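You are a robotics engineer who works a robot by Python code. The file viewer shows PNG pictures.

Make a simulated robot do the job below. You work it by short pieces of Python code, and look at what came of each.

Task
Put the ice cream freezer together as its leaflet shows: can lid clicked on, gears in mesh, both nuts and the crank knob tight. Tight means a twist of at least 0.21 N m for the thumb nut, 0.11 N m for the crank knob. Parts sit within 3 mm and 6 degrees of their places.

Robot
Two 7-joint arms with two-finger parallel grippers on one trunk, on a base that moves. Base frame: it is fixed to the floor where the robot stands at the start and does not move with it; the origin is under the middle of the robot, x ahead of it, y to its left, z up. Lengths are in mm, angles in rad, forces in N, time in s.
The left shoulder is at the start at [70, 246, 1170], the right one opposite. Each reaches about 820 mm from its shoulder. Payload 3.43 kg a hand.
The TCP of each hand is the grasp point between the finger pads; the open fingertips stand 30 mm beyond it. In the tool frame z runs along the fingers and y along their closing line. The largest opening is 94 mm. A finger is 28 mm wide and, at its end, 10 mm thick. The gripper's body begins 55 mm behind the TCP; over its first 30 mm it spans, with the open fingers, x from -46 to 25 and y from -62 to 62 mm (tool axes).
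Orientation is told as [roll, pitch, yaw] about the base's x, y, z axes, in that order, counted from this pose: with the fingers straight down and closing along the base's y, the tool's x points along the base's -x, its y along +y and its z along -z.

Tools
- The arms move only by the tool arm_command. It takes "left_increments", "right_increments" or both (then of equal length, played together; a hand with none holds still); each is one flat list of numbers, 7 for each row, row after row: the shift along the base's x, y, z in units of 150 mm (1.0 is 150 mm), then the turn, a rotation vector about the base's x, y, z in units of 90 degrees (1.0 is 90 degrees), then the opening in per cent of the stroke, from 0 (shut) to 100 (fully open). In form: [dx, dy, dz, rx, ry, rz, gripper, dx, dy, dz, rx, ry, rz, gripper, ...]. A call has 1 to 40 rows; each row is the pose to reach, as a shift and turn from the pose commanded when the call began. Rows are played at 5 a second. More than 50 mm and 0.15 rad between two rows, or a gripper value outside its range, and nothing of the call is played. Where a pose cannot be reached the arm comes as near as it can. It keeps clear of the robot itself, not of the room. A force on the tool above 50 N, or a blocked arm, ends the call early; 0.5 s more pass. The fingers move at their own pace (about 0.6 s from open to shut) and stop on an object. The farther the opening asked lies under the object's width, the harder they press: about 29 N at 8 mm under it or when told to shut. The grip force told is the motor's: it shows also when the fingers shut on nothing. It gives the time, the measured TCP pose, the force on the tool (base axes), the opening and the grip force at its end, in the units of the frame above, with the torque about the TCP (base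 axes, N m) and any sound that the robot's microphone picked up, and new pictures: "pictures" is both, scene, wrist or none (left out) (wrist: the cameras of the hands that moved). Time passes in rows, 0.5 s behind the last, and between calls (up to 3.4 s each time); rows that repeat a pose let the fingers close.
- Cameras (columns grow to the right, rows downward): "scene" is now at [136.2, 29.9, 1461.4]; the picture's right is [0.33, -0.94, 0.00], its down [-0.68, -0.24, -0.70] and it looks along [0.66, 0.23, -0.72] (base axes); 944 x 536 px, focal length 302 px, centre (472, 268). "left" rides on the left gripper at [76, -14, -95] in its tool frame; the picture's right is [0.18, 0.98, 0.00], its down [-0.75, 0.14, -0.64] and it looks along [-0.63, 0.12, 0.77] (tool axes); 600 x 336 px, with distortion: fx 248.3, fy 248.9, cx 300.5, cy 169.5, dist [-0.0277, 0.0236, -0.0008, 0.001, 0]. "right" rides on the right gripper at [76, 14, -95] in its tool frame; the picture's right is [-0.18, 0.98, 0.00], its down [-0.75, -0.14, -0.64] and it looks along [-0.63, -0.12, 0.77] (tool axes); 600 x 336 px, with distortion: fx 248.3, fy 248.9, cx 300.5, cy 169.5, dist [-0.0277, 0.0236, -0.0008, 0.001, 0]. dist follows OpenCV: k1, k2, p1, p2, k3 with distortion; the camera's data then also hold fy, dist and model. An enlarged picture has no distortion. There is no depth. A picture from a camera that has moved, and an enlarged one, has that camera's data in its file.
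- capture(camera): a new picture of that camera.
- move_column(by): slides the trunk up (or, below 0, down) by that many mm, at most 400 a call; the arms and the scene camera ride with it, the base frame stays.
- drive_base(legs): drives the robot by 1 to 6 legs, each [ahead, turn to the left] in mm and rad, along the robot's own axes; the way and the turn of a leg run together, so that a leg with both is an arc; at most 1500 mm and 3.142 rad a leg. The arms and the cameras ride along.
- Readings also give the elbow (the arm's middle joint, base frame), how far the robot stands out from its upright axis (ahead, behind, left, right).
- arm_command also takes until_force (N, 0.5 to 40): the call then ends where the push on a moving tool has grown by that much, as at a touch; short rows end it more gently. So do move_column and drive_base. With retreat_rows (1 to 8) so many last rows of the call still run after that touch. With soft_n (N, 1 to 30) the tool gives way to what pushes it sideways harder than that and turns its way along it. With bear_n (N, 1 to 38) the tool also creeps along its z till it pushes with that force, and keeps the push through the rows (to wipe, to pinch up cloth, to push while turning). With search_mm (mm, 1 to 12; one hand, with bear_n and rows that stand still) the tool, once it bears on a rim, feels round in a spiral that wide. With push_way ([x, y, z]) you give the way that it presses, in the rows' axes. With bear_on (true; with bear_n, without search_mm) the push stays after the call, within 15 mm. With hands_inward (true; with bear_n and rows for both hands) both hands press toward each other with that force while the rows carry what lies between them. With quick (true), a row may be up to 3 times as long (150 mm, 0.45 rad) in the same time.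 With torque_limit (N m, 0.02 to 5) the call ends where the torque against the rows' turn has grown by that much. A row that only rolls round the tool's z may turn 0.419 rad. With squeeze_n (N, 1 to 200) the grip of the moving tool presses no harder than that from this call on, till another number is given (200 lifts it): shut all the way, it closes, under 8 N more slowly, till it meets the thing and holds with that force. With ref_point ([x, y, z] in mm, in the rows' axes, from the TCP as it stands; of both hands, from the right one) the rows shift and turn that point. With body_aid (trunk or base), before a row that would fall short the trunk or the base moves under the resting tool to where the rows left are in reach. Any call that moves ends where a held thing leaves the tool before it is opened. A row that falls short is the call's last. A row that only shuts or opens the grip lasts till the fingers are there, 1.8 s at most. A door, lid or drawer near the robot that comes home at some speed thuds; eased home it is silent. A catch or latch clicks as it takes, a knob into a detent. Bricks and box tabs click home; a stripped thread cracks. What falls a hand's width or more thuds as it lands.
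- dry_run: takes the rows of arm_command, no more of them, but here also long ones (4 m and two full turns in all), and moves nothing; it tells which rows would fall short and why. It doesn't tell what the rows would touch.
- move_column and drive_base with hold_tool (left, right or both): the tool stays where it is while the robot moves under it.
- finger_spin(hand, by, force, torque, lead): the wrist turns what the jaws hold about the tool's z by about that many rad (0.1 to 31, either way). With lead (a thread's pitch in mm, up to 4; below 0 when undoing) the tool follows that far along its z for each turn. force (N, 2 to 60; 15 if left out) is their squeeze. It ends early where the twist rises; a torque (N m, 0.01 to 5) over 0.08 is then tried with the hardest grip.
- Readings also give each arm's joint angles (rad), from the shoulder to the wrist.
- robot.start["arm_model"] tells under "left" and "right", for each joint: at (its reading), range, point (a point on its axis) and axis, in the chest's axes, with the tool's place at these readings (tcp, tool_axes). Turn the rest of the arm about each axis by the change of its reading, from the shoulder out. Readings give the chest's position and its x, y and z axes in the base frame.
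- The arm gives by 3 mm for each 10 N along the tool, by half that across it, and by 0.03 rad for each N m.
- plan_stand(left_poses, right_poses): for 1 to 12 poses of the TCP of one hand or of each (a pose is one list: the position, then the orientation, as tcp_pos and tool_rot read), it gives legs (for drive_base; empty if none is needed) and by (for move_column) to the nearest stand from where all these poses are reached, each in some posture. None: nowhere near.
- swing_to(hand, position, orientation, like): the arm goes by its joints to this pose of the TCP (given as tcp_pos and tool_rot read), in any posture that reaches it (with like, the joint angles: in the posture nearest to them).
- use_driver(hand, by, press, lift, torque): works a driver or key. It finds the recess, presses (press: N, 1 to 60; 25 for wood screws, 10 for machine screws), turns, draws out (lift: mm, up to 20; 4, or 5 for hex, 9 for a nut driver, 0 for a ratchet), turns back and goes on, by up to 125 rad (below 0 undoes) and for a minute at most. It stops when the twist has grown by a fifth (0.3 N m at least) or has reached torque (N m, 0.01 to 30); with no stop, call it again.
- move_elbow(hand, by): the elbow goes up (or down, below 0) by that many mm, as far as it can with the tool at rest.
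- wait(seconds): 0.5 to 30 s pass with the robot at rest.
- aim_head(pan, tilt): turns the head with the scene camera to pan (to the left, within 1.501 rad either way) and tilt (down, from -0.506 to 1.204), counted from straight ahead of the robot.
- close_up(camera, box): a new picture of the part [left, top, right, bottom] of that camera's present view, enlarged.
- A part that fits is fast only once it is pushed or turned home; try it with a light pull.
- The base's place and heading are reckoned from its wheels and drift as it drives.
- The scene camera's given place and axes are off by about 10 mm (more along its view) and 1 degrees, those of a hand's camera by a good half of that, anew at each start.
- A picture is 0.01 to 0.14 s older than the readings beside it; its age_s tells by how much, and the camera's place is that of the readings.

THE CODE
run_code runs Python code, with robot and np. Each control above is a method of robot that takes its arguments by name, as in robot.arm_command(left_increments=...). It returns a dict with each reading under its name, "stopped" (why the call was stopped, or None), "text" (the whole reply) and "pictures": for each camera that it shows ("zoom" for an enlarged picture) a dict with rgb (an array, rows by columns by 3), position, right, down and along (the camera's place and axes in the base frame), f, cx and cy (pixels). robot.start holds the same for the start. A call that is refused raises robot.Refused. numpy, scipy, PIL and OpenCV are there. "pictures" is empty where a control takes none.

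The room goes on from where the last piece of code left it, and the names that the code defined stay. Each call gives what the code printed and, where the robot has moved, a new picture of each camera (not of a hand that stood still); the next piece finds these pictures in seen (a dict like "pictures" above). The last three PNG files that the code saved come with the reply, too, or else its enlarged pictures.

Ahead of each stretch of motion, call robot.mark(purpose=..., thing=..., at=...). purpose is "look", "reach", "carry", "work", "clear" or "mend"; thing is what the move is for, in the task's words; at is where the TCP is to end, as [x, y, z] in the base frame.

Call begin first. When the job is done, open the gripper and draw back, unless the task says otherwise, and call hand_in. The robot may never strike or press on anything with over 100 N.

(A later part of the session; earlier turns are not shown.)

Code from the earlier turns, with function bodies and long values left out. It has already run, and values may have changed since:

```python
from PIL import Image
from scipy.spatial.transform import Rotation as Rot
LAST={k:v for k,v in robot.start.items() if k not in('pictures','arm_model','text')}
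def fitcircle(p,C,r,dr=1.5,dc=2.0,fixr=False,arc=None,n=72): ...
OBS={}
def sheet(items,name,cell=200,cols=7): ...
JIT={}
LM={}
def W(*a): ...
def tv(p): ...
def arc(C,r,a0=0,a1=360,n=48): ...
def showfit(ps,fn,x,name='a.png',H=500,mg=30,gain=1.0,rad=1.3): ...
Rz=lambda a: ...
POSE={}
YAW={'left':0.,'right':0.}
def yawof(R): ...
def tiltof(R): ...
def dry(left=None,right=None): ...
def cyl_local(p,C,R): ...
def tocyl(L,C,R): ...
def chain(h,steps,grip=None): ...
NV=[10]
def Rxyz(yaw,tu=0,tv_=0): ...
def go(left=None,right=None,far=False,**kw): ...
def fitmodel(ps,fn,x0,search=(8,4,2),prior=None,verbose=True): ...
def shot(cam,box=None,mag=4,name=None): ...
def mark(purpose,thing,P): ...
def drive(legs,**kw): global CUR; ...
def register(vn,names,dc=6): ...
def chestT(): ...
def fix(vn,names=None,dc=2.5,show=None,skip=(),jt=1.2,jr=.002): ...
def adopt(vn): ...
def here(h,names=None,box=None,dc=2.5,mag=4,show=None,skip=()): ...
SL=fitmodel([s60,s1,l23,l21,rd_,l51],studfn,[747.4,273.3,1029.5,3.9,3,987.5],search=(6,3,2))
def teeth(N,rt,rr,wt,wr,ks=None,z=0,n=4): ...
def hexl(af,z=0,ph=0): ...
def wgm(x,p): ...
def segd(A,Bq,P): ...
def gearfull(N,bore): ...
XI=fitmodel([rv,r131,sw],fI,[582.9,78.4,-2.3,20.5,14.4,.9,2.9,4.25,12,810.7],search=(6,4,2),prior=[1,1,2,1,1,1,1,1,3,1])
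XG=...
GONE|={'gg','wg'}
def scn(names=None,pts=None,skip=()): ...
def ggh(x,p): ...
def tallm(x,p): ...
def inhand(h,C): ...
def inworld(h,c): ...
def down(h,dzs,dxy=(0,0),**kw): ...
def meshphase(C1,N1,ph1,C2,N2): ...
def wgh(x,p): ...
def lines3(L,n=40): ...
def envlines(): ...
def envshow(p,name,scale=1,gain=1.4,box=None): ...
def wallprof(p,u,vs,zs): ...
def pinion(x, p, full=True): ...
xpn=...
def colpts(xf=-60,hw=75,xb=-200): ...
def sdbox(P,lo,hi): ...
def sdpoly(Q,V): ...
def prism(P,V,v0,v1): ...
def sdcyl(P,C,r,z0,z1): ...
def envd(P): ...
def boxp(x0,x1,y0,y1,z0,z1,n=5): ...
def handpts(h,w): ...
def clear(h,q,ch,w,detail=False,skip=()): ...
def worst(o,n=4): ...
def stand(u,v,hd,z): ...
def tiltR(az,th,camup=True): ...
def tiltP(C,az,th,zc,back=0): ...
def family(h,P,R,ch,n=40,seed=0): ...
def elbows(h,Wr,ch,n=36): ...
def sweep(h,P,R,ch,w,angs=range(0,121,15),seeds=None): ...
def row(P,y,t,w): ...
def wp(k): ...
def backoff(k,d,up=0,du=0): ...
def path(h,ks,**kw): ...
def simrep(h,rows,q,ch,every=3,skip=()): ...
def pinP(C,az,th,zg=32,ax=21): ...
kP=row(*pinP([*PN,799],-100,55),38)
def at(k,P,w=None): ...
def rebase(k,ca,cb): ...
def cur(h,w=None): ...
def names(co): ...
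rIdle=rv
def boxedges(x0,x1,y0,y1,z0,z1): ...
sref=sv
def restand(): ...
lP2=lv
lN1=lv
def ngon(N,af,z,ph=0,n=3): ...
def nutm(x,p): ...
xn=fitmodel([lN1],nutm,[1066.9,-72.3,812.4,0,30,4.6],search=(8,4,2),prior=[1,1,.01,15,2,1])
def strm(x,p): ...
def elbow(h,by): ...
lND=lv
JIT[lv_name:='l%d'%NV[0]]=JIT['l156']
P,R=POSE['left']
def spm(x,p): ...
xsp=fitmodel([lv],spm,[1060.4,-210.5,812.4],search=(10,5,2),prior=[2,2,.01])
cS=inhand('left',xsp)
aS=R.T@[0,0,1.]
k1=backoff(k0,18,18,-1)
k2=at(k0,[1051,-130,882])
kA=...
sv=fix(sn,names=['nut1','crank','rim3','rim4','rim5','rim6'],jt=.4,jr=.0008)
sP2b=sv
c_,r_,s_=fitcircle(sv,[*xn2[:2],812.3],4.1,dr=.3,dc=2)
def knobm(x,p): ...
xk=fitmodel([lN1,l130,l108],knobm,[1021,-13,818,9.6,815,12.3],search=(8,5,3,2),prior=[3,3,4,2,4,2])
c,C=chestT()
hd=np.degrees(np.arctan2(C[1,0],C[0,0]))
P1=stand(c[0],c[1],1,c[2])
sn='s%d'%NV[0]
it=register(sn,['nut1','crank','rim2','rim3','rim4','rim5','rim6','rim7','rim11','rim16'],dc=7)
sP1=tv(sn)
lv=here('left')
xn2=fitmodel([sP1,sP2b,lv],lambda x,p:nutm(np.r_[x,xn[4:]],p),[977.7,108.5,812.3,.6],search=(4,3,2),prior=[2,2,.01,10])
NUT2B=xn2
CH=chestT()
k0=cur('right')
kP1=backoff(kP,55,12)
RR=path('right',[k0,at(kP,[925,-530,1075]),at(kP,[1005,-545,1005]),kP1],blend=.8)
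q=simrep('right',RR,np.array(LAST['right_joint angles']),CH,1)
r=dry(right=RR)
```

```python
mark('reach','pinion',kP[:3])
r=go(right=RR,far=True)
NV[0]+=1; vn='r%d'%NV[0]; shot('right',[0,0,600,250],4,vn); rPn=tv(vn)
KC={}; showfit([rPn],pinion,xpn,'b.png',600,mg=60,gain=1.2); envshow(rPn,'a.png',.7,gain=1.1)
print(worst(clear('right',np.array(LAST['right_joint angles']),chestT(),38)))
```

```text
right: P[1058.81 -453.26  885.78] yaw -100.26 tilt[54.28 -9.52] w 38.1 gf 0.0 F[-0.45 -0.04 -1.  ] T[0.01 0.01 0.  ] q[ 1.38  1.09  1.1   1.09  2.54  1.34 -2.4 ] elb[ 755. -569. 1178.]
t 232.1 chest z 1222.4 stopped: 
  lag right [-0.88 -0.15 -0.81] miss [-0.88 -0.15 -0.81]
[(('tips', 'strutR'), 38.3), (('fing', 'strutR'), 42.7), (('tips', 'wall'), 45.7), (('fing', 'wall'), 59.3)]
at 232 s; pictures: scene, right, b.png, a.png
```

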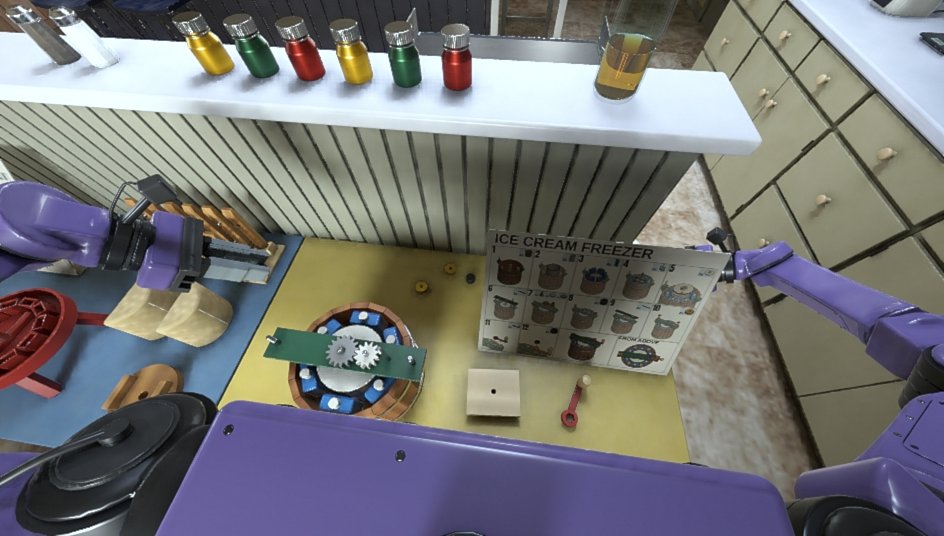

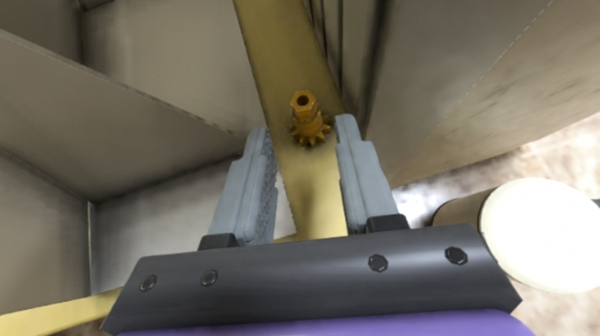

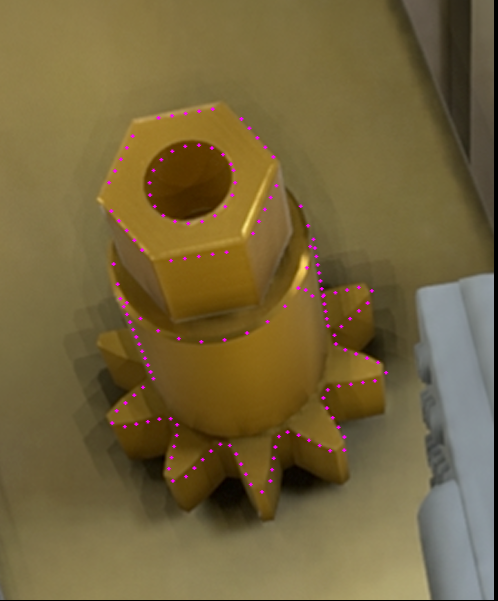

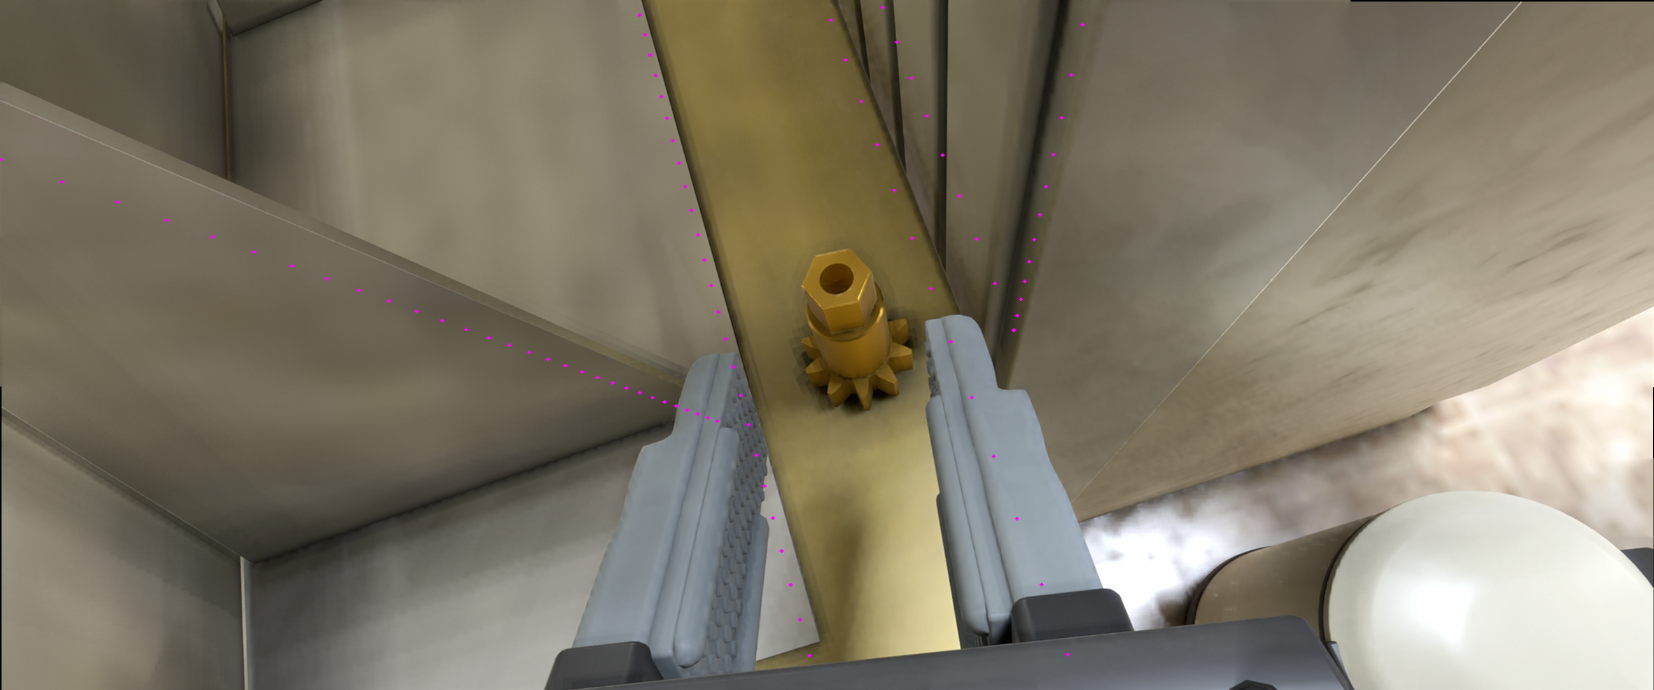

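```python
adopt(vn); KC={}
xpn2=fitmodel([rPn],pinion,xpn,search=(10,6,3,2),prior=[3,3,.01,5,.01,.01,.3,1,.5,1,5])
showfit([rPn],pinion,xpn2,'b.png',500,mg=30,gain=1.2)
kP=row(*pinP([*xpn2[:2],799],-100,55,zg=30,ax=23),38); print(kP)
k0=cur('right'); RR=path('right',[k0,backoff(kP,15,2),kP],speed=25,blend=.4); simrep('right',RR,np.array(LAST['right_joint angles']),chestT(),10)
r=go(right=RR,until_force=4)
NV[0]+=1; vn='r%d'%NV[0]; shot('right',[200,40,420,240],5,vn); rPn2=tv(vn); adopt(vn); KC={}
def pinpose(x,p): return pinion(np.r_[x,XP[6:]],p)
XP=xpn2.copy(); xpn3=fitmodel([rPn2],pinpose,XP[:6],search=(10,6,3,2),prior=[2,2,1,5,.01,.01]); showfit([rPn2],pinpose,xpn3,'a.png',700,mg=120,gain=1.2)
print('needed',pinP(xpn3[:3],-100,55,zg=30,ax=23)[0]-POSE['right'][0])
```

```text
right true TCP [1058.77 -452.48  886.18] yaw -100.26 [54.3  -9.52]
[1070.1  -391.24  799.      9.33   -0.      0.     10.95   39.58   15.91   53.09   41.34] med res 0.27 n 150
[1066.83 -409.8   842.19 -100.     54.16   -9.55    0.     38.  ]
0 [1060. -448.  881. -100.] elb [ 756. -569. 1177.] q [ 1.37  1.07  1.11  1.09  2.56  1.32 -2.39] err 0 [(('tips', 'strutR'), 34.9), (('fing', 'strutR'), 37.9), (('tips', 'wall'), 39.6)]
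4 [1067. -410.  842. -100.] elb [ 774. -551. 1156.] q [ 1.27  0.97  1.13  1.05  2.63  1.22 -2.4 ] err 0 [(('fing', 'strutR'), 14.2), (('tips', 'wall'), 14.8), (('fing', 'wall'), 15.9)]
right: P[1066.12 -409.4   843.19] yaw -99.89 tilt[54.1  -9.62] w 38.1 gf 0.0 F[-0.2  -0.24 -0.5 ] T[-0.05 -0.01  0.  ] q[ 1.21  0.99  1.25  1.06  2.54  1.22 -2.36] elb[ 771. -556. 1152.]
t 235.1 chest z 1222.8 stopped: 
  lag right [-1.59  0.24  0.18] miss [-0.71  0.39  0.99]
right true TCP [1066.3  -409.4   843.19] yaw -99.85 [54.13 -9.58]
[1070.47 -390.41  799.17    9.43    0.      0.  ] med res 0.51 n 152
needed [ 0.9   0.43 -0.82]
at 235 s; pictures: scene, right, b.png, a.png
```

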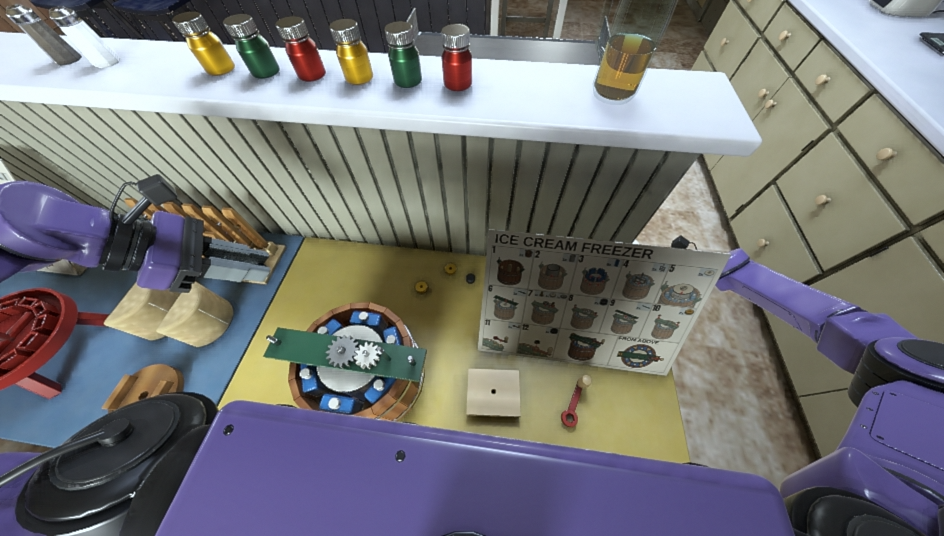

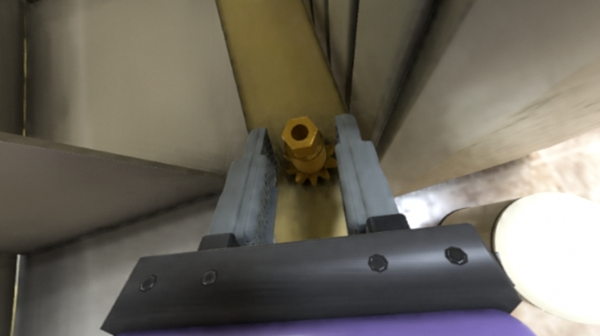

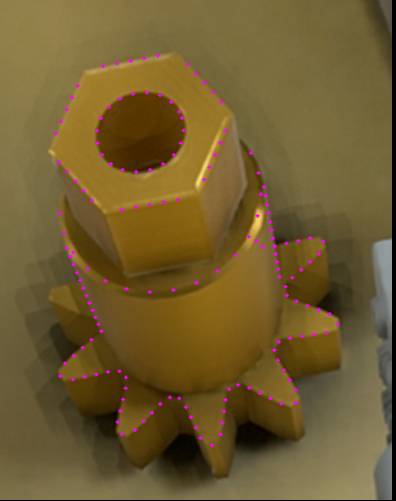

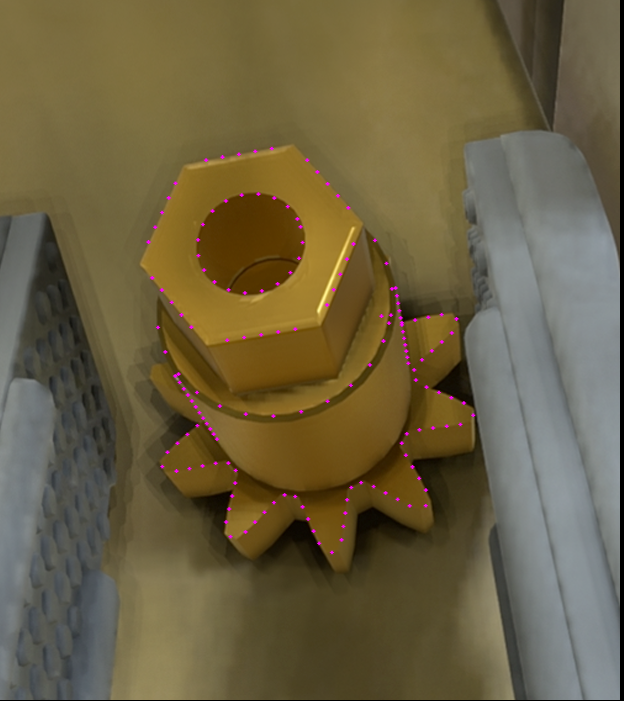

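```python
r=go(right=chain('right',[([.8,.3,-.5],1,0,28),([0,0,0],1,0,0)]))
NV[0]+=1; vn='r%d'%NV[0]; shot('right',[200,40,420,240],5,vn); rPn3=tv(vn); adopt(vn); KC={}
def pinh(x,p):
    C=np.array(x[:3]); Rm=Rxyz(*x[3:6]); q=cyl_local(p,C,Rm); rs,zs_,af,zt,hp=XP[6:11]; e=q['position']; ea=np.degrees(np.arctan2(e[1],e[0])); key=(id(p),'pinh')
    if key not in KC: KC[key]=[k for k in range(10) if abs((36*k-ea+180)%360-180)<(50 if p['cam']!='scene' else 100)]
    L=teeth(10,17.6,11.45,.85,2.7,ks=KC[key],z=12,n=5)+[arc([0,0,zs_],rs-.3,ea-50,ea+50,12),arc([0,0,12],rs,ea-45,ea+45,10),arc([0,0,zt],4.3,0,350,24)]+hexl(af,zt,hp)
    return tocyl(L,C,Rm)
xh0=fitmodel([rPn3],pinh,xpn3,search=(10,6,3,2),prior=[2,2,1,5,1.5,1.5]); showfit([rPn3],pinh,xh0,'a.png',700,mg=120,gain=1.2)
```

```text
right: P[1067.66 -409.45  842.89] yaw -99.96 tilt[54.04 -9.74] w 21.5 gf 29.4 F[ 0.56 -0.22  1.  ] T[-0.05 -0.    0.01] q[ 1.21  0.99  1.25  1.05  2.54  1.22 -2.36] elb[ 772. -552. 1149.]
t 236.1 chest z 1222.8 stopped: 
  lag right [-1.03 -0.11  0.39] miss [ 0.56 -0.35  0.2 ]
right true TCP [1067.98 -409.35  842.56] yaw -99.96 [54.08 -9.77]
[1071.1  -391.19  799.28    9.52    0.43    0.11] med res 0.46 n 100
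at 236 s; pictures: scene, right, a.png
```

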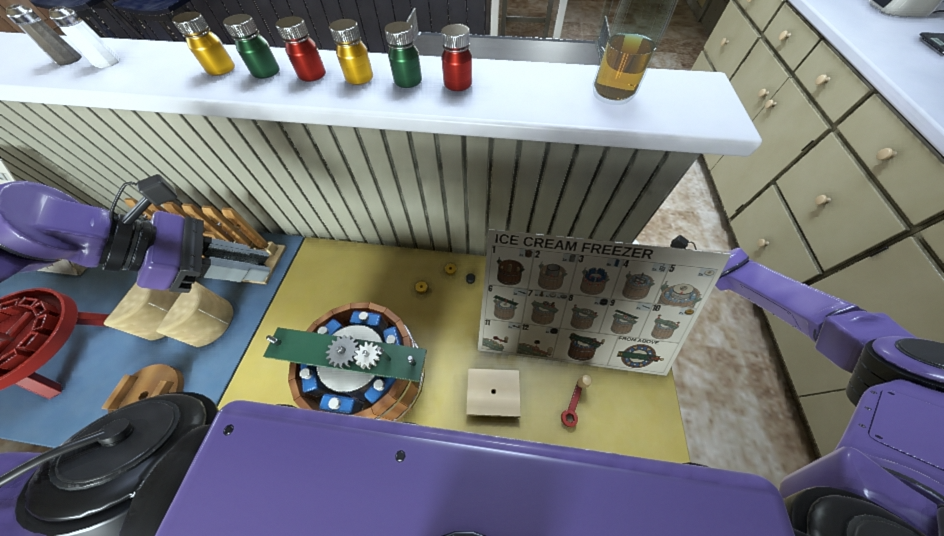

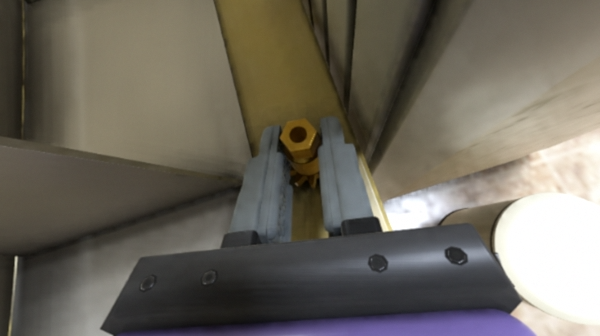

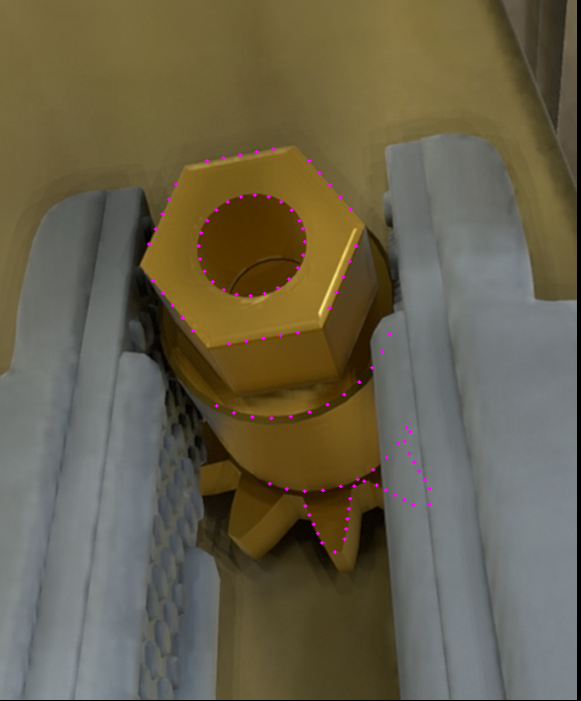

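```python
P,R=POSE['right']; xh0[4:6]*=.4; cP=inhand('right',xh0[:3]); RP=R.T@Rxyz(*xh0[3:6])
def top2(x,p): return tocyl(teeth(16,*XG[3:7],n=4),np.array([x[0],x[1],1010.5]),Rxyz(x[2]))+tocyl(teeth(12,*XI[3:7],n=4),np.array([x[3],x[4],1010.5]),Rxyz(x[5]))
x2=fitmodel([sP1,sref],top2,[748.3,155,59.5,747.3,113.3,-7.6],search=(3,2),prior=[1,1,3,1,1,3])
xt=fitmodel([sref,s144,rIdle,lP2],tallm,[747.4,79.2,3.9,1060.2],search=(4,3,2),prior=[1,1,.2,1])
phP=meshphase(x2[3:5],12,x2[5],xt[:2],10); print(phP,[(-100+(phP-xh0[3])%36+36*k).round(1) for k in(-1,0,1)])
CH=chestT(); Q=stand(354,-108,15,1222)
k0=cur('right',0); RR=path('right',[k0,backoff(k0,20,28),at(k0,[1040,-490,935]),at(k0,[1003,-550,1010]),at(k0,[925,-535,1085]),at(k0,[850,-450,1125])],blend=.7)
q=simrep('right',RR,np.array(LAST['right_joint angles']),CH,3)
def objpose(c,Rh,C,yaw):
    """hand row that puts a held thing (c,Rh in the hand) upright at C with that yaw"""
    R=Rxyz(yaw)@Rh.T; return np.r_[np.array(C)-R@c,yawof(R),tiltof(R),0]
for k in(0,1):
    kT=objpose(cP,RP,[*xt[:2],998.6],xh0[3]+(phP-xh0[3])%36+36*k-36*0); print(kT)
    simrep('right',path('right',[rebase(RR[-1],CH,Q),backoff(kT,0,85),backoff(kT,0,66),kT]),q,Q,6)
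```

```text
[747.99 155.54  59.52 747.41 113.6   -7.57] med res 0.36 n 614
[ 747.05   79.24    3.93 1060.37] med res 0.27 n 168
7.790265730775928 [np.float64(-101.7), np.float64(-65.7), np.float64(-29.7)]
0 [1067. -415.  856. -100.] elb [ 764. -559. 1156.] q [ 1.24  1.01  1.24  1.08  2.53  1.23 -2.34] err 0 [(('fing', 'wall'), 32.1), (('tips', 'wall'), 33.3), (('fing', 'strutR'), 37.6)]
3 [1041. -487.  934. -100.] elb [ 717. -594. 1194.] q [ 1.41  1.24  1.22  1.19  2.36  1.43 -2.33] err 0 [(('body', 'board'), 46.1), (('cam', 'board'), 49.4), (('tips', 'strutR'), 72.8)]
6 [ 989. -547. 1024. -100.] elb [ 646. -617. 1215.] q [ 1.59  1.51  1.28  1.34  2.1   1.7  -2.3 ] err 0 [(('tips', 'board'), 38.8), (('fing', 'board'), 50.2), (('body', 'board'), 99.4)]
9 [ 902. -509. 1097. -100.] elb [ 542. -617. 1213.] q [ 1.67  1.88  1.45  1.81  1.95  1.75 -2.05] err 0 [(('tips', 'board'), 69.0), (('fing', 'board'), 76.2), (('body', 'board'), 115.7)]
12 [ 850. -450. 1125. -100.] elb [ 488. -601. 1206.] q [ 1.7   2.07  1.52  2.14  1.97  1.69 -1.87] err 0 [(('tips', 'board'), 126.6), (('fing', 'board'), 128.1), (('body', 'board'), 131.9)]
[ 754.59   62.56 1041.93  -65.65   50.06   22.27   -0.      0.  ]
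0 [ 761. -369. 1124.  -85.] elb [ 451. -616. 1205.] q [ 1.71  2.06  1.51  2.16  1.97  1.66 -1.83] err 0 [(('body', 'board'), 188.8), (('body', 'strutR'), 201.4), (('fing', 'board'), 204.5)]
6 [ 758. -145. 1126.  -75.] elb [ 625. -583. 1230.] q [ 1.73  1.43  1.46  2.29  2.04  1.07 -1.24] err 0 [(('body', 'board'), 184.8), (('back', 'board'), 201.7), (('body', 'strutL'), 202.7)]
12 [ 755.   63. 1083.  -66.] elb [ 765. -409. 1228.] q [ 1.61  0.65  1.45  1.89  2.02  0.79 -1.05] err 0 [(('body', 'bridge'), 73.5), (('body', 'studs'), 75.1), (('tips', 'tub'), 75.6)]
14 [ 755.   63. 1042.  -66.] elb [ 765. -406. 1208.] q [ 1.53  0.63  1.41  1.86  2.    0.74 -1.09] err 0 [(('body', 'bridge'), 34.1), (('tips', 'tub'), 34.3), (('body', 'studs'), 42.9)]
[ 762.96   70.17 1041.93  -29.65   27.41   47.44    0.      0.  ]
0 [ 761. -369. 1124.  -84.] elb [ 454. -617. 1206.] q [ 1.71  2.05  1.52  2.16  1.96  1.67 -1.84] err 0 [(('body', 'board'), 188.2), (('body', 'strutR'), 200.9), (('fing', 'board'), 204.2)]
6 [ 762. -141. 1126.  -56.] elb [ 673. -550. 1237.] q [ 1.7   1.23  1.52  2.1   1.99  1.42 -1.57] err 0 [(('wrist', 'counter'), 160.6), (('fore', 'counter'), 163.6), (('body', 'board'), 174.0)]
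12 [ 763.   70. 1084.  -30.] elb [ 776. -320. 1216.] q [ 1.56  0.34  1.51  1.36  2.05  1.59 -1.96] err 0 [(('tips', 'tub'), 76.2), (('body', 'bridge'), 77.0), (('body', 'pin'), 80.1)]
14 [ 763.   70. 1042.  -30.] elb [ 775. -317. 1197.] q [ 1.49  0.32  1.48  1.34  2.04  1.55 -2.01] err 0 [(('tips', 'tub'), 34.3), (('body', 'bridge'), 39.8), (('fing', 'tub'), 45.8)]
at 236 s; pictures: none, as the robot has not moved
```

```python
kL=rebase(cur('left'),CH,Q); print(kL); qL=np.array(LAST['left_joint angles'])
for az in(100,125):
    kU=row(*tiltP([747.2,273.6],az,40,1002.5),22)
    q=simrep('left',path('left',[kL,backoff(kU,0,45),kU]),qL,Q,20)
    z3=np.zeros(3); kV=row([569,297,832],90.7,z3,50)
    q=simrep('left',path('left',[kU,backoff(kU,20,45),row([600,330,1050],95,z3,50),backoff(kV,60),kV]),q,Q,4)
    for yy in(-90,270):
        simrep('left',path('left',[kV,backoff(kV,60),row([590,340,1100],90.7,z3,36),row([747,156,1110],yy,z3,36),row([747,156,1044],yy,z3,36)]),q,Q,8)
    print()
```

```text
[ 562.18  345.63 1113.74  134.97  -28.24  -27.96   -0.01    0.  ]
0 [ 572.  342. 1112.  133.] elb [ 170.  348. 1318.] q [ 1.01  2.25  2.04  2.29  2.16  1.23 -1.57] err 0 [(('tips', 'tub'), 168.2), (('fing', 'tub'), 188.1), (('body', 'bridge'), 215.4)]
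8 [ 746.  282. 1033.  100.] elb [ 390.  432. 1167.] q [ 0.94  1.24  2.2   1.74  1.54  1.67 -1.77] err 0 [(('tips', 'tub'), 24.4), (('fing', 'tub'), 43.8), (('body', 'bridge'), 54.8)]
0 [ 745.  285. 1047.  100.] elb [ 390.  433. 1171.] q [ 0.96  1.24  2.2   1.74  1.54  1.7  -1.77] err 0 [(('tips', 'tub'), 38.3), (('fing', 'tub'), 57.4), (('body', 'bridge'), 66.9)]
4 [ 670.  313. 1071.   97.] elb [ 331.  438. 1214.] q [ 1.04  1.49  2.2   2.04  1.3   1.85 -1.74] err 0 [(('tips', 'tub'), 79.5), (('fing', 'tub'), 98.4), (('body', 'bridge'), 110.0)]
8 [588. 318. 991.  93.] elb [ 277.  427. 1243.] q [ 0.93  1.72  2.04  2.38  1.01  1.66 -1.59] err 0 [(('fing', 'tub'), 84.7), (('body', 'bridge'), 86.7), (('tips', 'tub'), 89.3)]
12 [569. 297. 846.  91.] elb [ 310.  434. 1199.] q [ 0.7   1.55  1.79  2.27  0.74  1.3  -1.35] err 0 [(('cam', 'tub'), 40.2), (('body', 'tub'), 69.7), (('fing', 'tub'), 81.3)]
13 [569. 297. 832.  91.] elb [ 314.  434. 1192.] q [ 0.69  1.52  1.77  2.24  0.72  1.27 -1.33] err 0 [(('cam', 'tub'), 40.2), (('body', 'tub'), 69.7), (('wrist', 'tub'), 79.5)]
0 [569. 297. 846.  91.] elb [ 309.  434. 1200.] q [ 0.7   1.55  1.79  2.28  0.74  1.3  -1.35] err 0 [(('cam', 'tub'), 40.2), (('body', 'tub'), 69.7), (('fing', 'tub'), 81.3)]
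8 [ 601.  327. 1101.   77.] elb [ 285.  429. 1245.] q [ 1.01  1.68  2.35  2.31  1.05  2.09 -2.1 ] err 0 [(('tips', 'tub'), 128.4), (('fing', 'tub'), 139.5), (('body', 'bridge'), 153.3)]
16 [ 650.  270. 1104.   22.] elb [ 374.  438. 1204.] q [ 1.18  1.33  2.22  2.25  0.82  2.32 -2.98] err 0 [(('tips', 'tub'), 95.2), (('fing', 'tub'), 114.2), (('body', 'bridge'), 139.1)]
24 [ 699.  213. 1107.  -34.] elb [ 418.  349. 1424.] q [ 2.75  0.71  0.52  2.35  1.57  1.16 -2.98] err 33 [(('tips', 'tub'), 68.2), (('fing', 'tub'), 86.1), (('body', 'pin'), 106.1)]
32 [ 747.  156. 1087.  -90.] elb [ 487.   70. 1471.] q [ 2.85 -0.38  0.08  1.98  0.72 -1.02 -1.66] err 0 [(('tips', 'tub'), 77.1), (('body', 'pin'), 95.9), (('fing', 'tub'), 97.1)]
34 [ 747.  156. 1044.  -90.] elb [ 511.   75. 1459.] q [ 2.75 -0.38  0.08  2.    0.7  -0.88 -1.72] err 0 [(('tips', 'tub'), 34.0), (('fing', 'tub'), 54.0), (('back', 'pin'), 62.4)]
0 [569. 297. 846.  91.] elb [ 309.  434. 1199.] q [ 0.7   1.55  1.79  2.27  0.74  1.3  -1.35] err 0 [(('cam', 'tub'), 40.2), (('body', 'tub'), 69.7), (('fing', 'tub'), 81.3)]
8 [ 601.  327. 1101.  104.] elb [ 285.  429. 1244.] q [ 1.03  1.68  2.32  2.31  1.05  2.09 -1.64] err 0 [(('tips', 'tub'), 132.9), (('fing', 'tub'), 145.6), (('body', 'bridge'), 151.5)]
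16 [ 650.  270. 1104.  159.] elb [ 376.  437. 1195.] q [ 1.07  1.31  2.34  2.25  0.76  2.37 -0.61] err 0 [(('tips', 'tub'), 96.6), (('fing', 'tub'), 115.6), (('body', 'bridge'), 140.0)]
24 [ 699.  213. 1107.  215.] elb [ 465.  411. 1160.] q [1.11 0.97 2.31 2.14 0.42 2.66 0.3 ] err 0 [(('tips', 'tub'), 96.9), (('fing', 'tub'), 116.9), (('body', 'pin'), 134.1)]
32 [ 747.  157. 1087.  269.] elb [ 528.  364. 1128.] q [1.09 0.68 2.27 1.98 0.09 2.83 1.15] err 0 [(('tips', 'tub'), 76.7), (('body', 'pin'), 95.7), (('fing', 'tub'), 96.7)]
34 [ 747.  156. 1044.  270.] elb [ 516.  357. 1096.] q [0.94 0.66 2.3  2.   0.04 2.74 1.2 ] err 0 [(('tips', 'tub'), 34.0), (('fing', 'tub'), 54.0), (('back', 'pin'), 62.4)]

0 [ 574.  341. 1111.  134.] elb [ 169.  348. 1318.] q [ 1.02  2.25  2.04  2.3   2.16  1.21 -1.54] err 0 [(('tips', 'tub'), 166.5), (('fing', 'tub'), 186.4), (('body', 'bridge'), 214.5)]
7 [ 742.  281. 1033.  125.] elb [ 341.  437. 1194.] q [ 0.85  1.43  2.21  1.98  1.63  1.21 -1.19] err 0 [(('tips', 'tub'), 22.6), (('fing', 'tub'), 39.3), (('body', 'bridge'), 49.5)]
0 [ 740.  283. 1047.  125.] elb [ 339.  437. 1198.] q [ 0.87  1.45  2.23  1.99  1.64  1.24 -1.19] err 0 [(('tips', 'tub'), 37.0), (('fing', 'tub'), 53.7), (('body', 'bridge'), 62.6)]
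4 [ 677.  308. 1075.  112.] elb [ 306.  434. 1228.] q [ 0.94  1.59  2.28  2.14  1.41  1.58 -1.39] err 0 [(('tips', 'tub'), 81.3), (('fing', 'tub'), 101.1), (('body', 'bridge'), 117.9)]
8 [ 599.  326. 1035.   95.] elb [ 278.  426. 1252.] q [ 0.85  1.73  2.27  2.34  1.09  1.78 -1.65] err 0 [(('tips', 'tub'), 93.5), (('fing', 'tub'), 98.0), (('body', 'bridge'), 100.9)]
12 [570. 298. 875.  91.] elb [ 301.  433. 1214.] q [ 0.61  1.61  1.96  2.33  0.79  1.35 -1.38] err 0 [(('cam', 'tub'), 39.7), (('body', 'tub'), 69.8), (('fing', 'tub'), 81.3)]
14 [569. 297. 832.  91.] elb [ 313.  434. 1191.] q [ 0.55  1.52  1.91  2.24  0.71  1.28 -1.33] err 0 [(('cam', 'tub'), 40.2), (('body', 'tub'), 69.7), (('wrist', 'tub'), 79.5)]
0 [569. 297. 846.  91.] elb [ 309.  434. 1199.] q [ 0.57  1.55  1.92  2.28  0.74  1.3  -1.35] err 0 [(('cam', 'tub'), 40.2), (('body', 'tub'), 69.7), (('fing', 'tub'), 81.3)]
8 [ 601.  327. 1101.   77.] elb [ 283.  428. 1253.] q [ 0.85  1.7   2.5   2.31  1.09  2.05 -2.08] err 0 [(('tips', 'tub'), 128.4), (('fing', 'tub'), 139.5), (('body', 'bridge'), 153.3)]
16 [ 650.  270. 1104.   22.] elb [ 374.  438. 1204.] q [ 1.18  1.33  2.22  2.25  0.82  2.32 -2.98] err 0 [(('tips', 'tub'), 95.2), (('fing', 'tub'), 114.2), (('body', 'bridge'), 139.1)]
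24 [ 699.  213. 1107.  -34.] elb [ 418.  349. 1424.] q [ 2.75  0.71  0.52  2.35  1.57  1.16 -2.98] err 33 [(('tips', 'tub'), 68.2), (('fing', 'tub'), 86.1), (('body', 'pin'), 106.1)]
32 [ 747.  156. 1087.  -90.] elb [ 487.   70. 1471.] q [ 2.85 -0.38  0.08  1.98  0.72 -1.02 -1.66] err 0 [(('tips', 'tub'), 77.1), (('body', 'pin'), 95.9), (('fing', 'tub'), 97.1)]
34 [ 747.  156. 1044.  -90.] elb [ 511.   75. 1459.] q [ 2.75 -0.38  0.08  2.    0.7  -0.88 -1.72] err 0 [(('tips', 'tub'), 34.0), (('fing', 'tub'), 54.0), (('back', 'pin'), 62.4)]
0 [569. 297. 846.  91.] elb [ 309.  434. 1199.] q [ 0.57  1.55  1.92  2.27  0.73  1.3  -1.35] err 0 [(('cam', 'tub'), 40.2), (('body', 'tub'), 69.7), (('fing', 'tub'), 81.3)]
8 [ 601.  327. 1101.  104.] elb [ 284.  428. 1252.] q [ 0.88  1.7   2.47  2.31  1.08  2.06 -1.63] err 0 [(('tips', 'tub'), 132.9), (('fing', 'tub'), 145.6), (('body', 'bridge'), 151.5)]
16 [ 650.  270. 1104.  159.] elb [ 380.  436. 1183.] q [ 0.96  1.28  2.45  2.25  0.68  2.45 -0.66] err 0 [(('tips', 'tub'), 96.6), (('fing', 'tub'), 115.6), (('body', 'bridge'), 140.0)]
24 [ 699.  213. 1107.  215.] elb [ 468.  407. 1149.] q [1.06 0.94 2.37 2.14 0.3  2.77 0.2 ] err 0 [(('tips', 'tub'), 96.9), (('fing', 'tub'), 116.9), (('body', 'pin'), 134.1)]
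32 [ 747.  157. 1087.  269.] elb [ 528.  364. 1128.] q [1.09 0.68 2.27 1.98 0.09 2.83 1.15] err 0 [(('tips', 'tub'), 76.7), (('body', 'pin'), 95.7), (('fing', 'tub'), 96.7)]
34 [ 747.  156. 1044.  270.] elb [ 516.  357. 1096.] q [0.94 0.66 2.3  2.   0.04 2.74 1.2 ] err 0 [(('tips', 'tub'), 34.0), (('fing', 'tub'), 54.0), (('back', 'pin'), 62.4)]
at 236 s; pictures: none, as the robot has not moved
```

```python
r=dry(right=RR); assert 'every row' in r['text']
mark('carry','pinion',RR[-1][:3])
r=go(right=RR,far=True); assert not r['stopped'] and r['right_gripper_width']>19
mark('carry','pinion',rebase(RR[-1],CH,Q)[:3])
r=drive([[-168,float(np.radians(14))]])
```

```text
{'right': 13} every row is in reach
right: P[ 849.15 -451.84 1123.5 ] yaw -99.94 tilt[53.98 -9.69] w 21.5 gf 29.1 F[-0.33 -0.3  -2.2 ] T[-0.06  0.01  0.  ] q[ 1.75  2.08  1.49  2.13  1.94  1.72 -1.87] elb[ 489. -599. 1199.]
t 239.3 chest z 1221.8 stopped: 
  lag right [-0.85 -1.84 -1.5 ] miss [-0.85 -1.84 -1.5 ]
stopped None robot at [ 354.77 -105.57    0.  ] heading 15.5
left: P[ 558.92  345.21 1115.42] yaw 135.46 tilt[-27.97 -28.05] w 21.0 gf 28.9 F[-0.36  1.   -1.2 ] T[-0.02 -0.02  0.  ] q[ 1.04  2.3   2.03  2.31  2.18  1.24 -1.57] elb[ 154.  336. 1320.]
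right: P[ 762.1  -383.87 1123.07] yaw -85.71 tilt[54.68  4.02] w 21.5 gf 28.9 F[ 0.   0.  -2.7] T[-0.05 -0.01 -0.01] q[ 1.75  2.08  1.49  2.13  1.93  1.73 -1.87] elb[ 447. -615. 1199.]
at 241 s; pictures: scene, right, left
```

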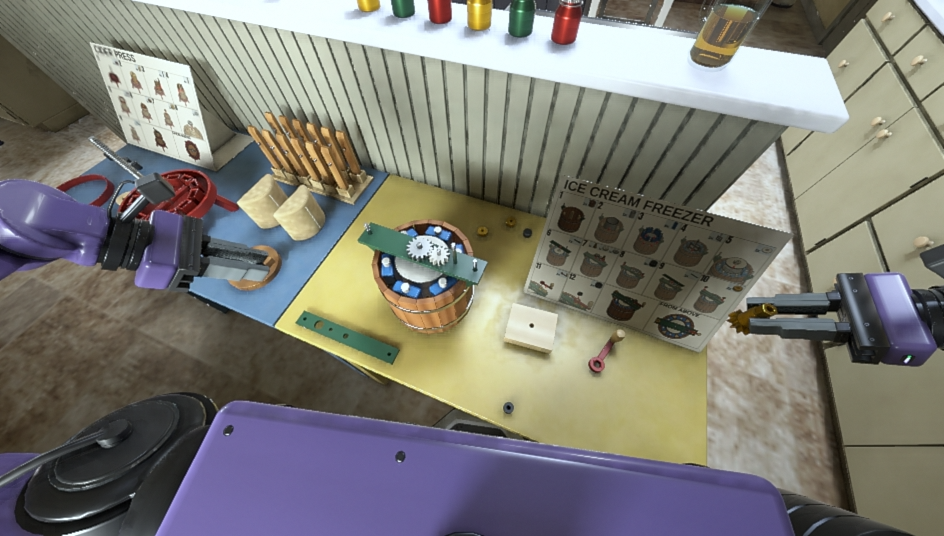

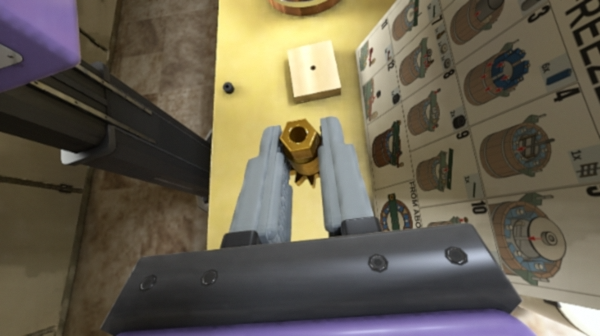

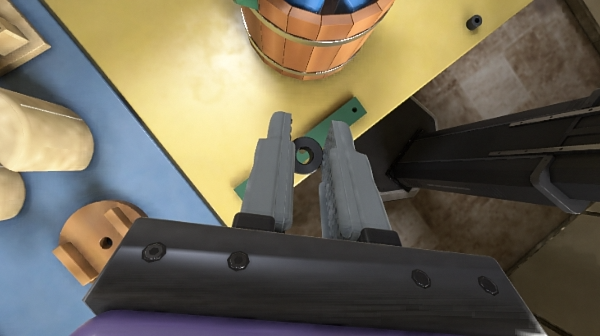

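```python
NV[0]+=1; sn='s%d'%NV[0]; shot('scene',[285,190,640,430],6,sn)
it=register(sn,['nut1','crank','sp1','tpA','tpC','tpI','tpP','tpB','rim2','rim4','rim5','rim11','rim12','rim13','rim14','rim15','rim16'],dc=7); sheet(it,'c.png',cell=100,cols=17); sQ=tv(sn); globals()[sn]=sQ
sQ=fix(sn,jt=.4,jr=.0008); restand()
rv=here('right',names=['sp1'],box=[150,0,450,250],mag=5); KC={}
P,R=POSE['right']; Rw=R@RP; yw=np.degrees(np.arctan2(Rw[1,0],Rw[0,0])); tl=np.degrees(Rot.from_matrix(Rw@Rz(np.radians(-yw))).as_rotvec())
x0=np.r_[inworld('right',cP),yw,tl[:2]]; print(x0)
xh1=fitmodel([rv],pinh,x0,search=(6,3,2),prior=[1,1,.5,5,1.5,1.5])
lv=here('left',box=[150,0,550,250],mag=5)
P,R=POSE['left']
def spm2(x,p):
    C=np.array(x[:3]); Rm=Rxyz(0,x[3],x[4]); q=cyl_local(p,C,Rm); a0=YAW['left']
    return tocyl([arc([0,0,0],4.72,0,350,24),arc([0,0,0],10.9,a0+120,a0+215,10),arc([0,0,0],10.9,a0-30,a0+60,10)],C,Rm)
xsp=fitmodel([lv],spm2,np.r_[inworld('left',cS),0,0],search=(10,5,2),prior=[1.5,1.5,.3,.5,.5]); print(inhand('left',xsp[:3]),cS)
Image.fromarray(np.hstack([showfit([rv],pinh,xh1,None,600,mg=80),showfit([lv],spm2,xsp,None,600,mg=60,gain=1.5)])).save('a.png')
```

```text
s165 shift [ 0.   -0.   -0.13] rot deg [ 0.    0.01 -0.  ] stand [2.52 0.98] -0.43 med 0.45 [('rim12', np.float64(3.7))]
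s165 shift [-0.    0.   -0.14] rot deg [0.   0.01 0.  ] stand [2.42 0.97] -0.43 med 0.51 [('rim12', np.float64(3.8))]
s165 shift [-0.01 -0.   -0.26] rot deg [ 0.    0.01 -0.  ] stand [2.42 0.97] -0.43 med 0.53 []
  used ['tpA', 'tpC', 'tpI', 'tpP', 'tpB', 'sp1', 'crank', 'nut1', 'rim1', 'rim2', 'rim3', 'rim4', 'rim5', 'rim6', 'rim7', 'rim10', 'rim11', 'rim13', 'rim14', 'rim15', 'rim16', 'nut2'] dropped ['rim12']
left: P[ 564.53  342.77 1115.21] yaw 135.08 tilt[-28.16 -27.86] w 21.0 gf 28.9 F[-0.36  1.   -1.2 ] T[-0.02 -0.02  0.  ] q[ 1.04  2.3   2.03  2.31  2.18  1.24 -1.57] elb[ 154.  336. 1320.]
right: P[ 762.8  -385.81 1123.46] yaw -86.09 tilt[54.7   3.66] w 21.5 gf 28.9 F[ 0.   0.  -2.7] T[-0.05 -0.01 -0.01] q[ 1.75  2.08  1.49  2.13  1.93  1.73 -1.87] elb[ 447. -615. 1199.]
chest [ 355.45 -109.14 1220.4 ] heading 15.04
r166 shift [-0.08 -0.47 -0.29] rot deg [-0.05 -0.    0.02] stand [2.42 0.97] -0.43 med 0.15 []
  used ['sp1'] dropped []
right true TCP [ 763.24 -386.11 1123.13] yaw -86.06 [54.69  3.71]
[ 761.75 -367.85 1079.81   23.52    0.      0.26]
[ 761.81 -367.81 1079.6    23.66    0.12    0.26] med res 0.49 n 108
l167 shift [-1.16  2.34 -1.77] rot deg [-0.08 -0.04  0.  ] stand [2.42 0.97] -0.43 med 0.62 []
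  used ['tpA', 'tpC', 'sp1', 'rim10', 'rim11', 'rim12', 'rim13'] dropped []
left true TCP [ 563.62  344.32 1113.59] yaw 135.09 [-28.23 -27.92]
[ 569.85  338.15 1092.24    0.04   -0.  ] med res 0.51 n 42
[-6.89 -0.14 22.03] [-6.51 -0.06 22.22]
at 241 s; pictures: c.png, a.png
```

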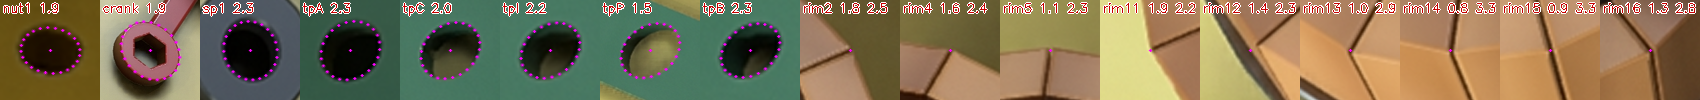

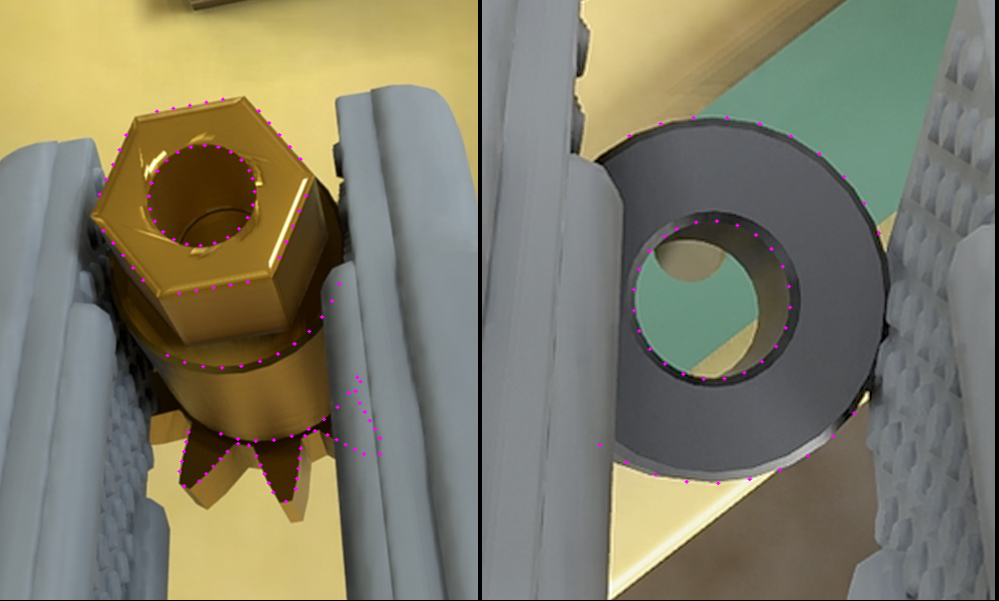

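```python
cS=inhand('left',xsp[:3]); RS=POSE['left'][1].T@Rxyz(YAW['left'],*xsp[3:5]); 
aS=aS/np.linalg.norm(aS); zz=RS[:,2]; RS=Rot.from_rotvec(np.cross(zz,aS)).as_matrix()@RS
cP=inhand('right',xh1[:3]); RP=POSE['right'][1].T@Rxyz(*xh1[3:6]); PIN=np.array([747.2,79.25]); yT=phP+36
kT=objpose(cP,RP,[*PIN,998.6],yT); print(kT)
k0=cur('right',0); RR=path('right',[k0,backoff(kT,0,85)+np.r_[0,-25,0,0,0,0,0,0],backoff(kT,0,67)],blend=.8)
kU=objpose(cS,RS,[*SL[:2],998.6+13.5],105); print(kU)
k0=cur('left',0); LL=path('left',[k0,backoff(kU,0,60)+np.r_[-25,10,0,0,0,0,0,0],backoff(kU,0,40)],blend=.8,n=len(RR))
r=dry(left=LL,right=RR); assert 'every row' in r['text']
mark('carry','pinion',kT[:3])
r=go(left=LL,right=RR,far=True)
rv=here('right',show='c.png'); sv=scn(); KC={}
def held(h,c,Rh):
    Rw=POSE[h][1]@Rh; yw=np.degrees(np.arctan2(Rw[1,0],Rw[0,0])); tl=np.degrees(Rot.from_matrix(Rw@Rz(np.radians(-yw))).as_rotvec()); return np.r_[inworld(h,c),yw,tl[:2]]
x0=held('right',cP,RP); print(x0)
showfit([rv,sv],pinh,x0,'a.png',700,mg=100)
```

```text
[ 754.63   62.58 1042.18  -65.8    50.01   22.1    -0.      0.  ]
[ 744.77  282.3  1033.36  104.93  -38.95  -10.3    -0.      0.  ]
{'left': 13, 'right': 13} every row is in reach
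left: P[ 743.12  282.5  1072.85] yaw 104.77 tilt[-38.9  -10.56] w 21.0 gf 29.3 F[ 0.24  0.34 -0.3 ] T[-0.02 -0.    0.03] q[ 1.07  1.31  2.13  1.81  1.61  1.63 -1.64] elb[ 374.  434. 1189.]
right: P[ 753.94   60.59 1109.97] yaw -65.65 tilt[49.88 21.89] w 21.5 gf 28.3 F[-0.03  0.76 -2.7 ] T[-0.04 -0.02  0.03] q[ 1.7   0.65  1.43  1.91  2.07  0.8  -1.03] elb[ 765. -411. 1249.]
t 244.5 chest z 1222.1 stopped: 
  lag left [-1.65  0.21 -0.52] miss [-1.65  0.21 -0.52]
  lag right [-0.69 -1.98  0.79] miss [-0.69 -1.98  0.79]
r168 shift [ 0.21 -1.21 -0.17] rot deg [ 0.08  0.09 -0.02] stand [2.42 0.97] -0.43 med 0.85 []
  used ['tpC', 'tpI', 'tpP', 'tpB', 'rim2', 'rim3', 'rim4', 'rim5', 'rim6', 'rim7', 'rim10', 'rim11', 'rim12', 'rim13', 'rim14'] dropped ['tpA']
right true TCP [ 753.76   60.04 1110.01] yaw -65.68 [49.98 21.95]
s169 shift [-0.08  0.01 -0.09] rot deg [-0. -0.  0.] stand [2.42 0.97] -0.43 med 0.31 []
  used ['tpA', 'tpC', 'tpI', 'tpP', 'tpB', 'sp1', 'rim1', 'rim4', 'rim5', 'rim6', 'rim7', 'rim10', 'rim11', 'rim13', 'rim14', 'rim15', 'rim16'] dropped ['rim12']
[ 746.5    76.71 1066.4    43.8     0.     -0.22]
at 245 s; pictures: scene, right, left, c.png, a.png
```

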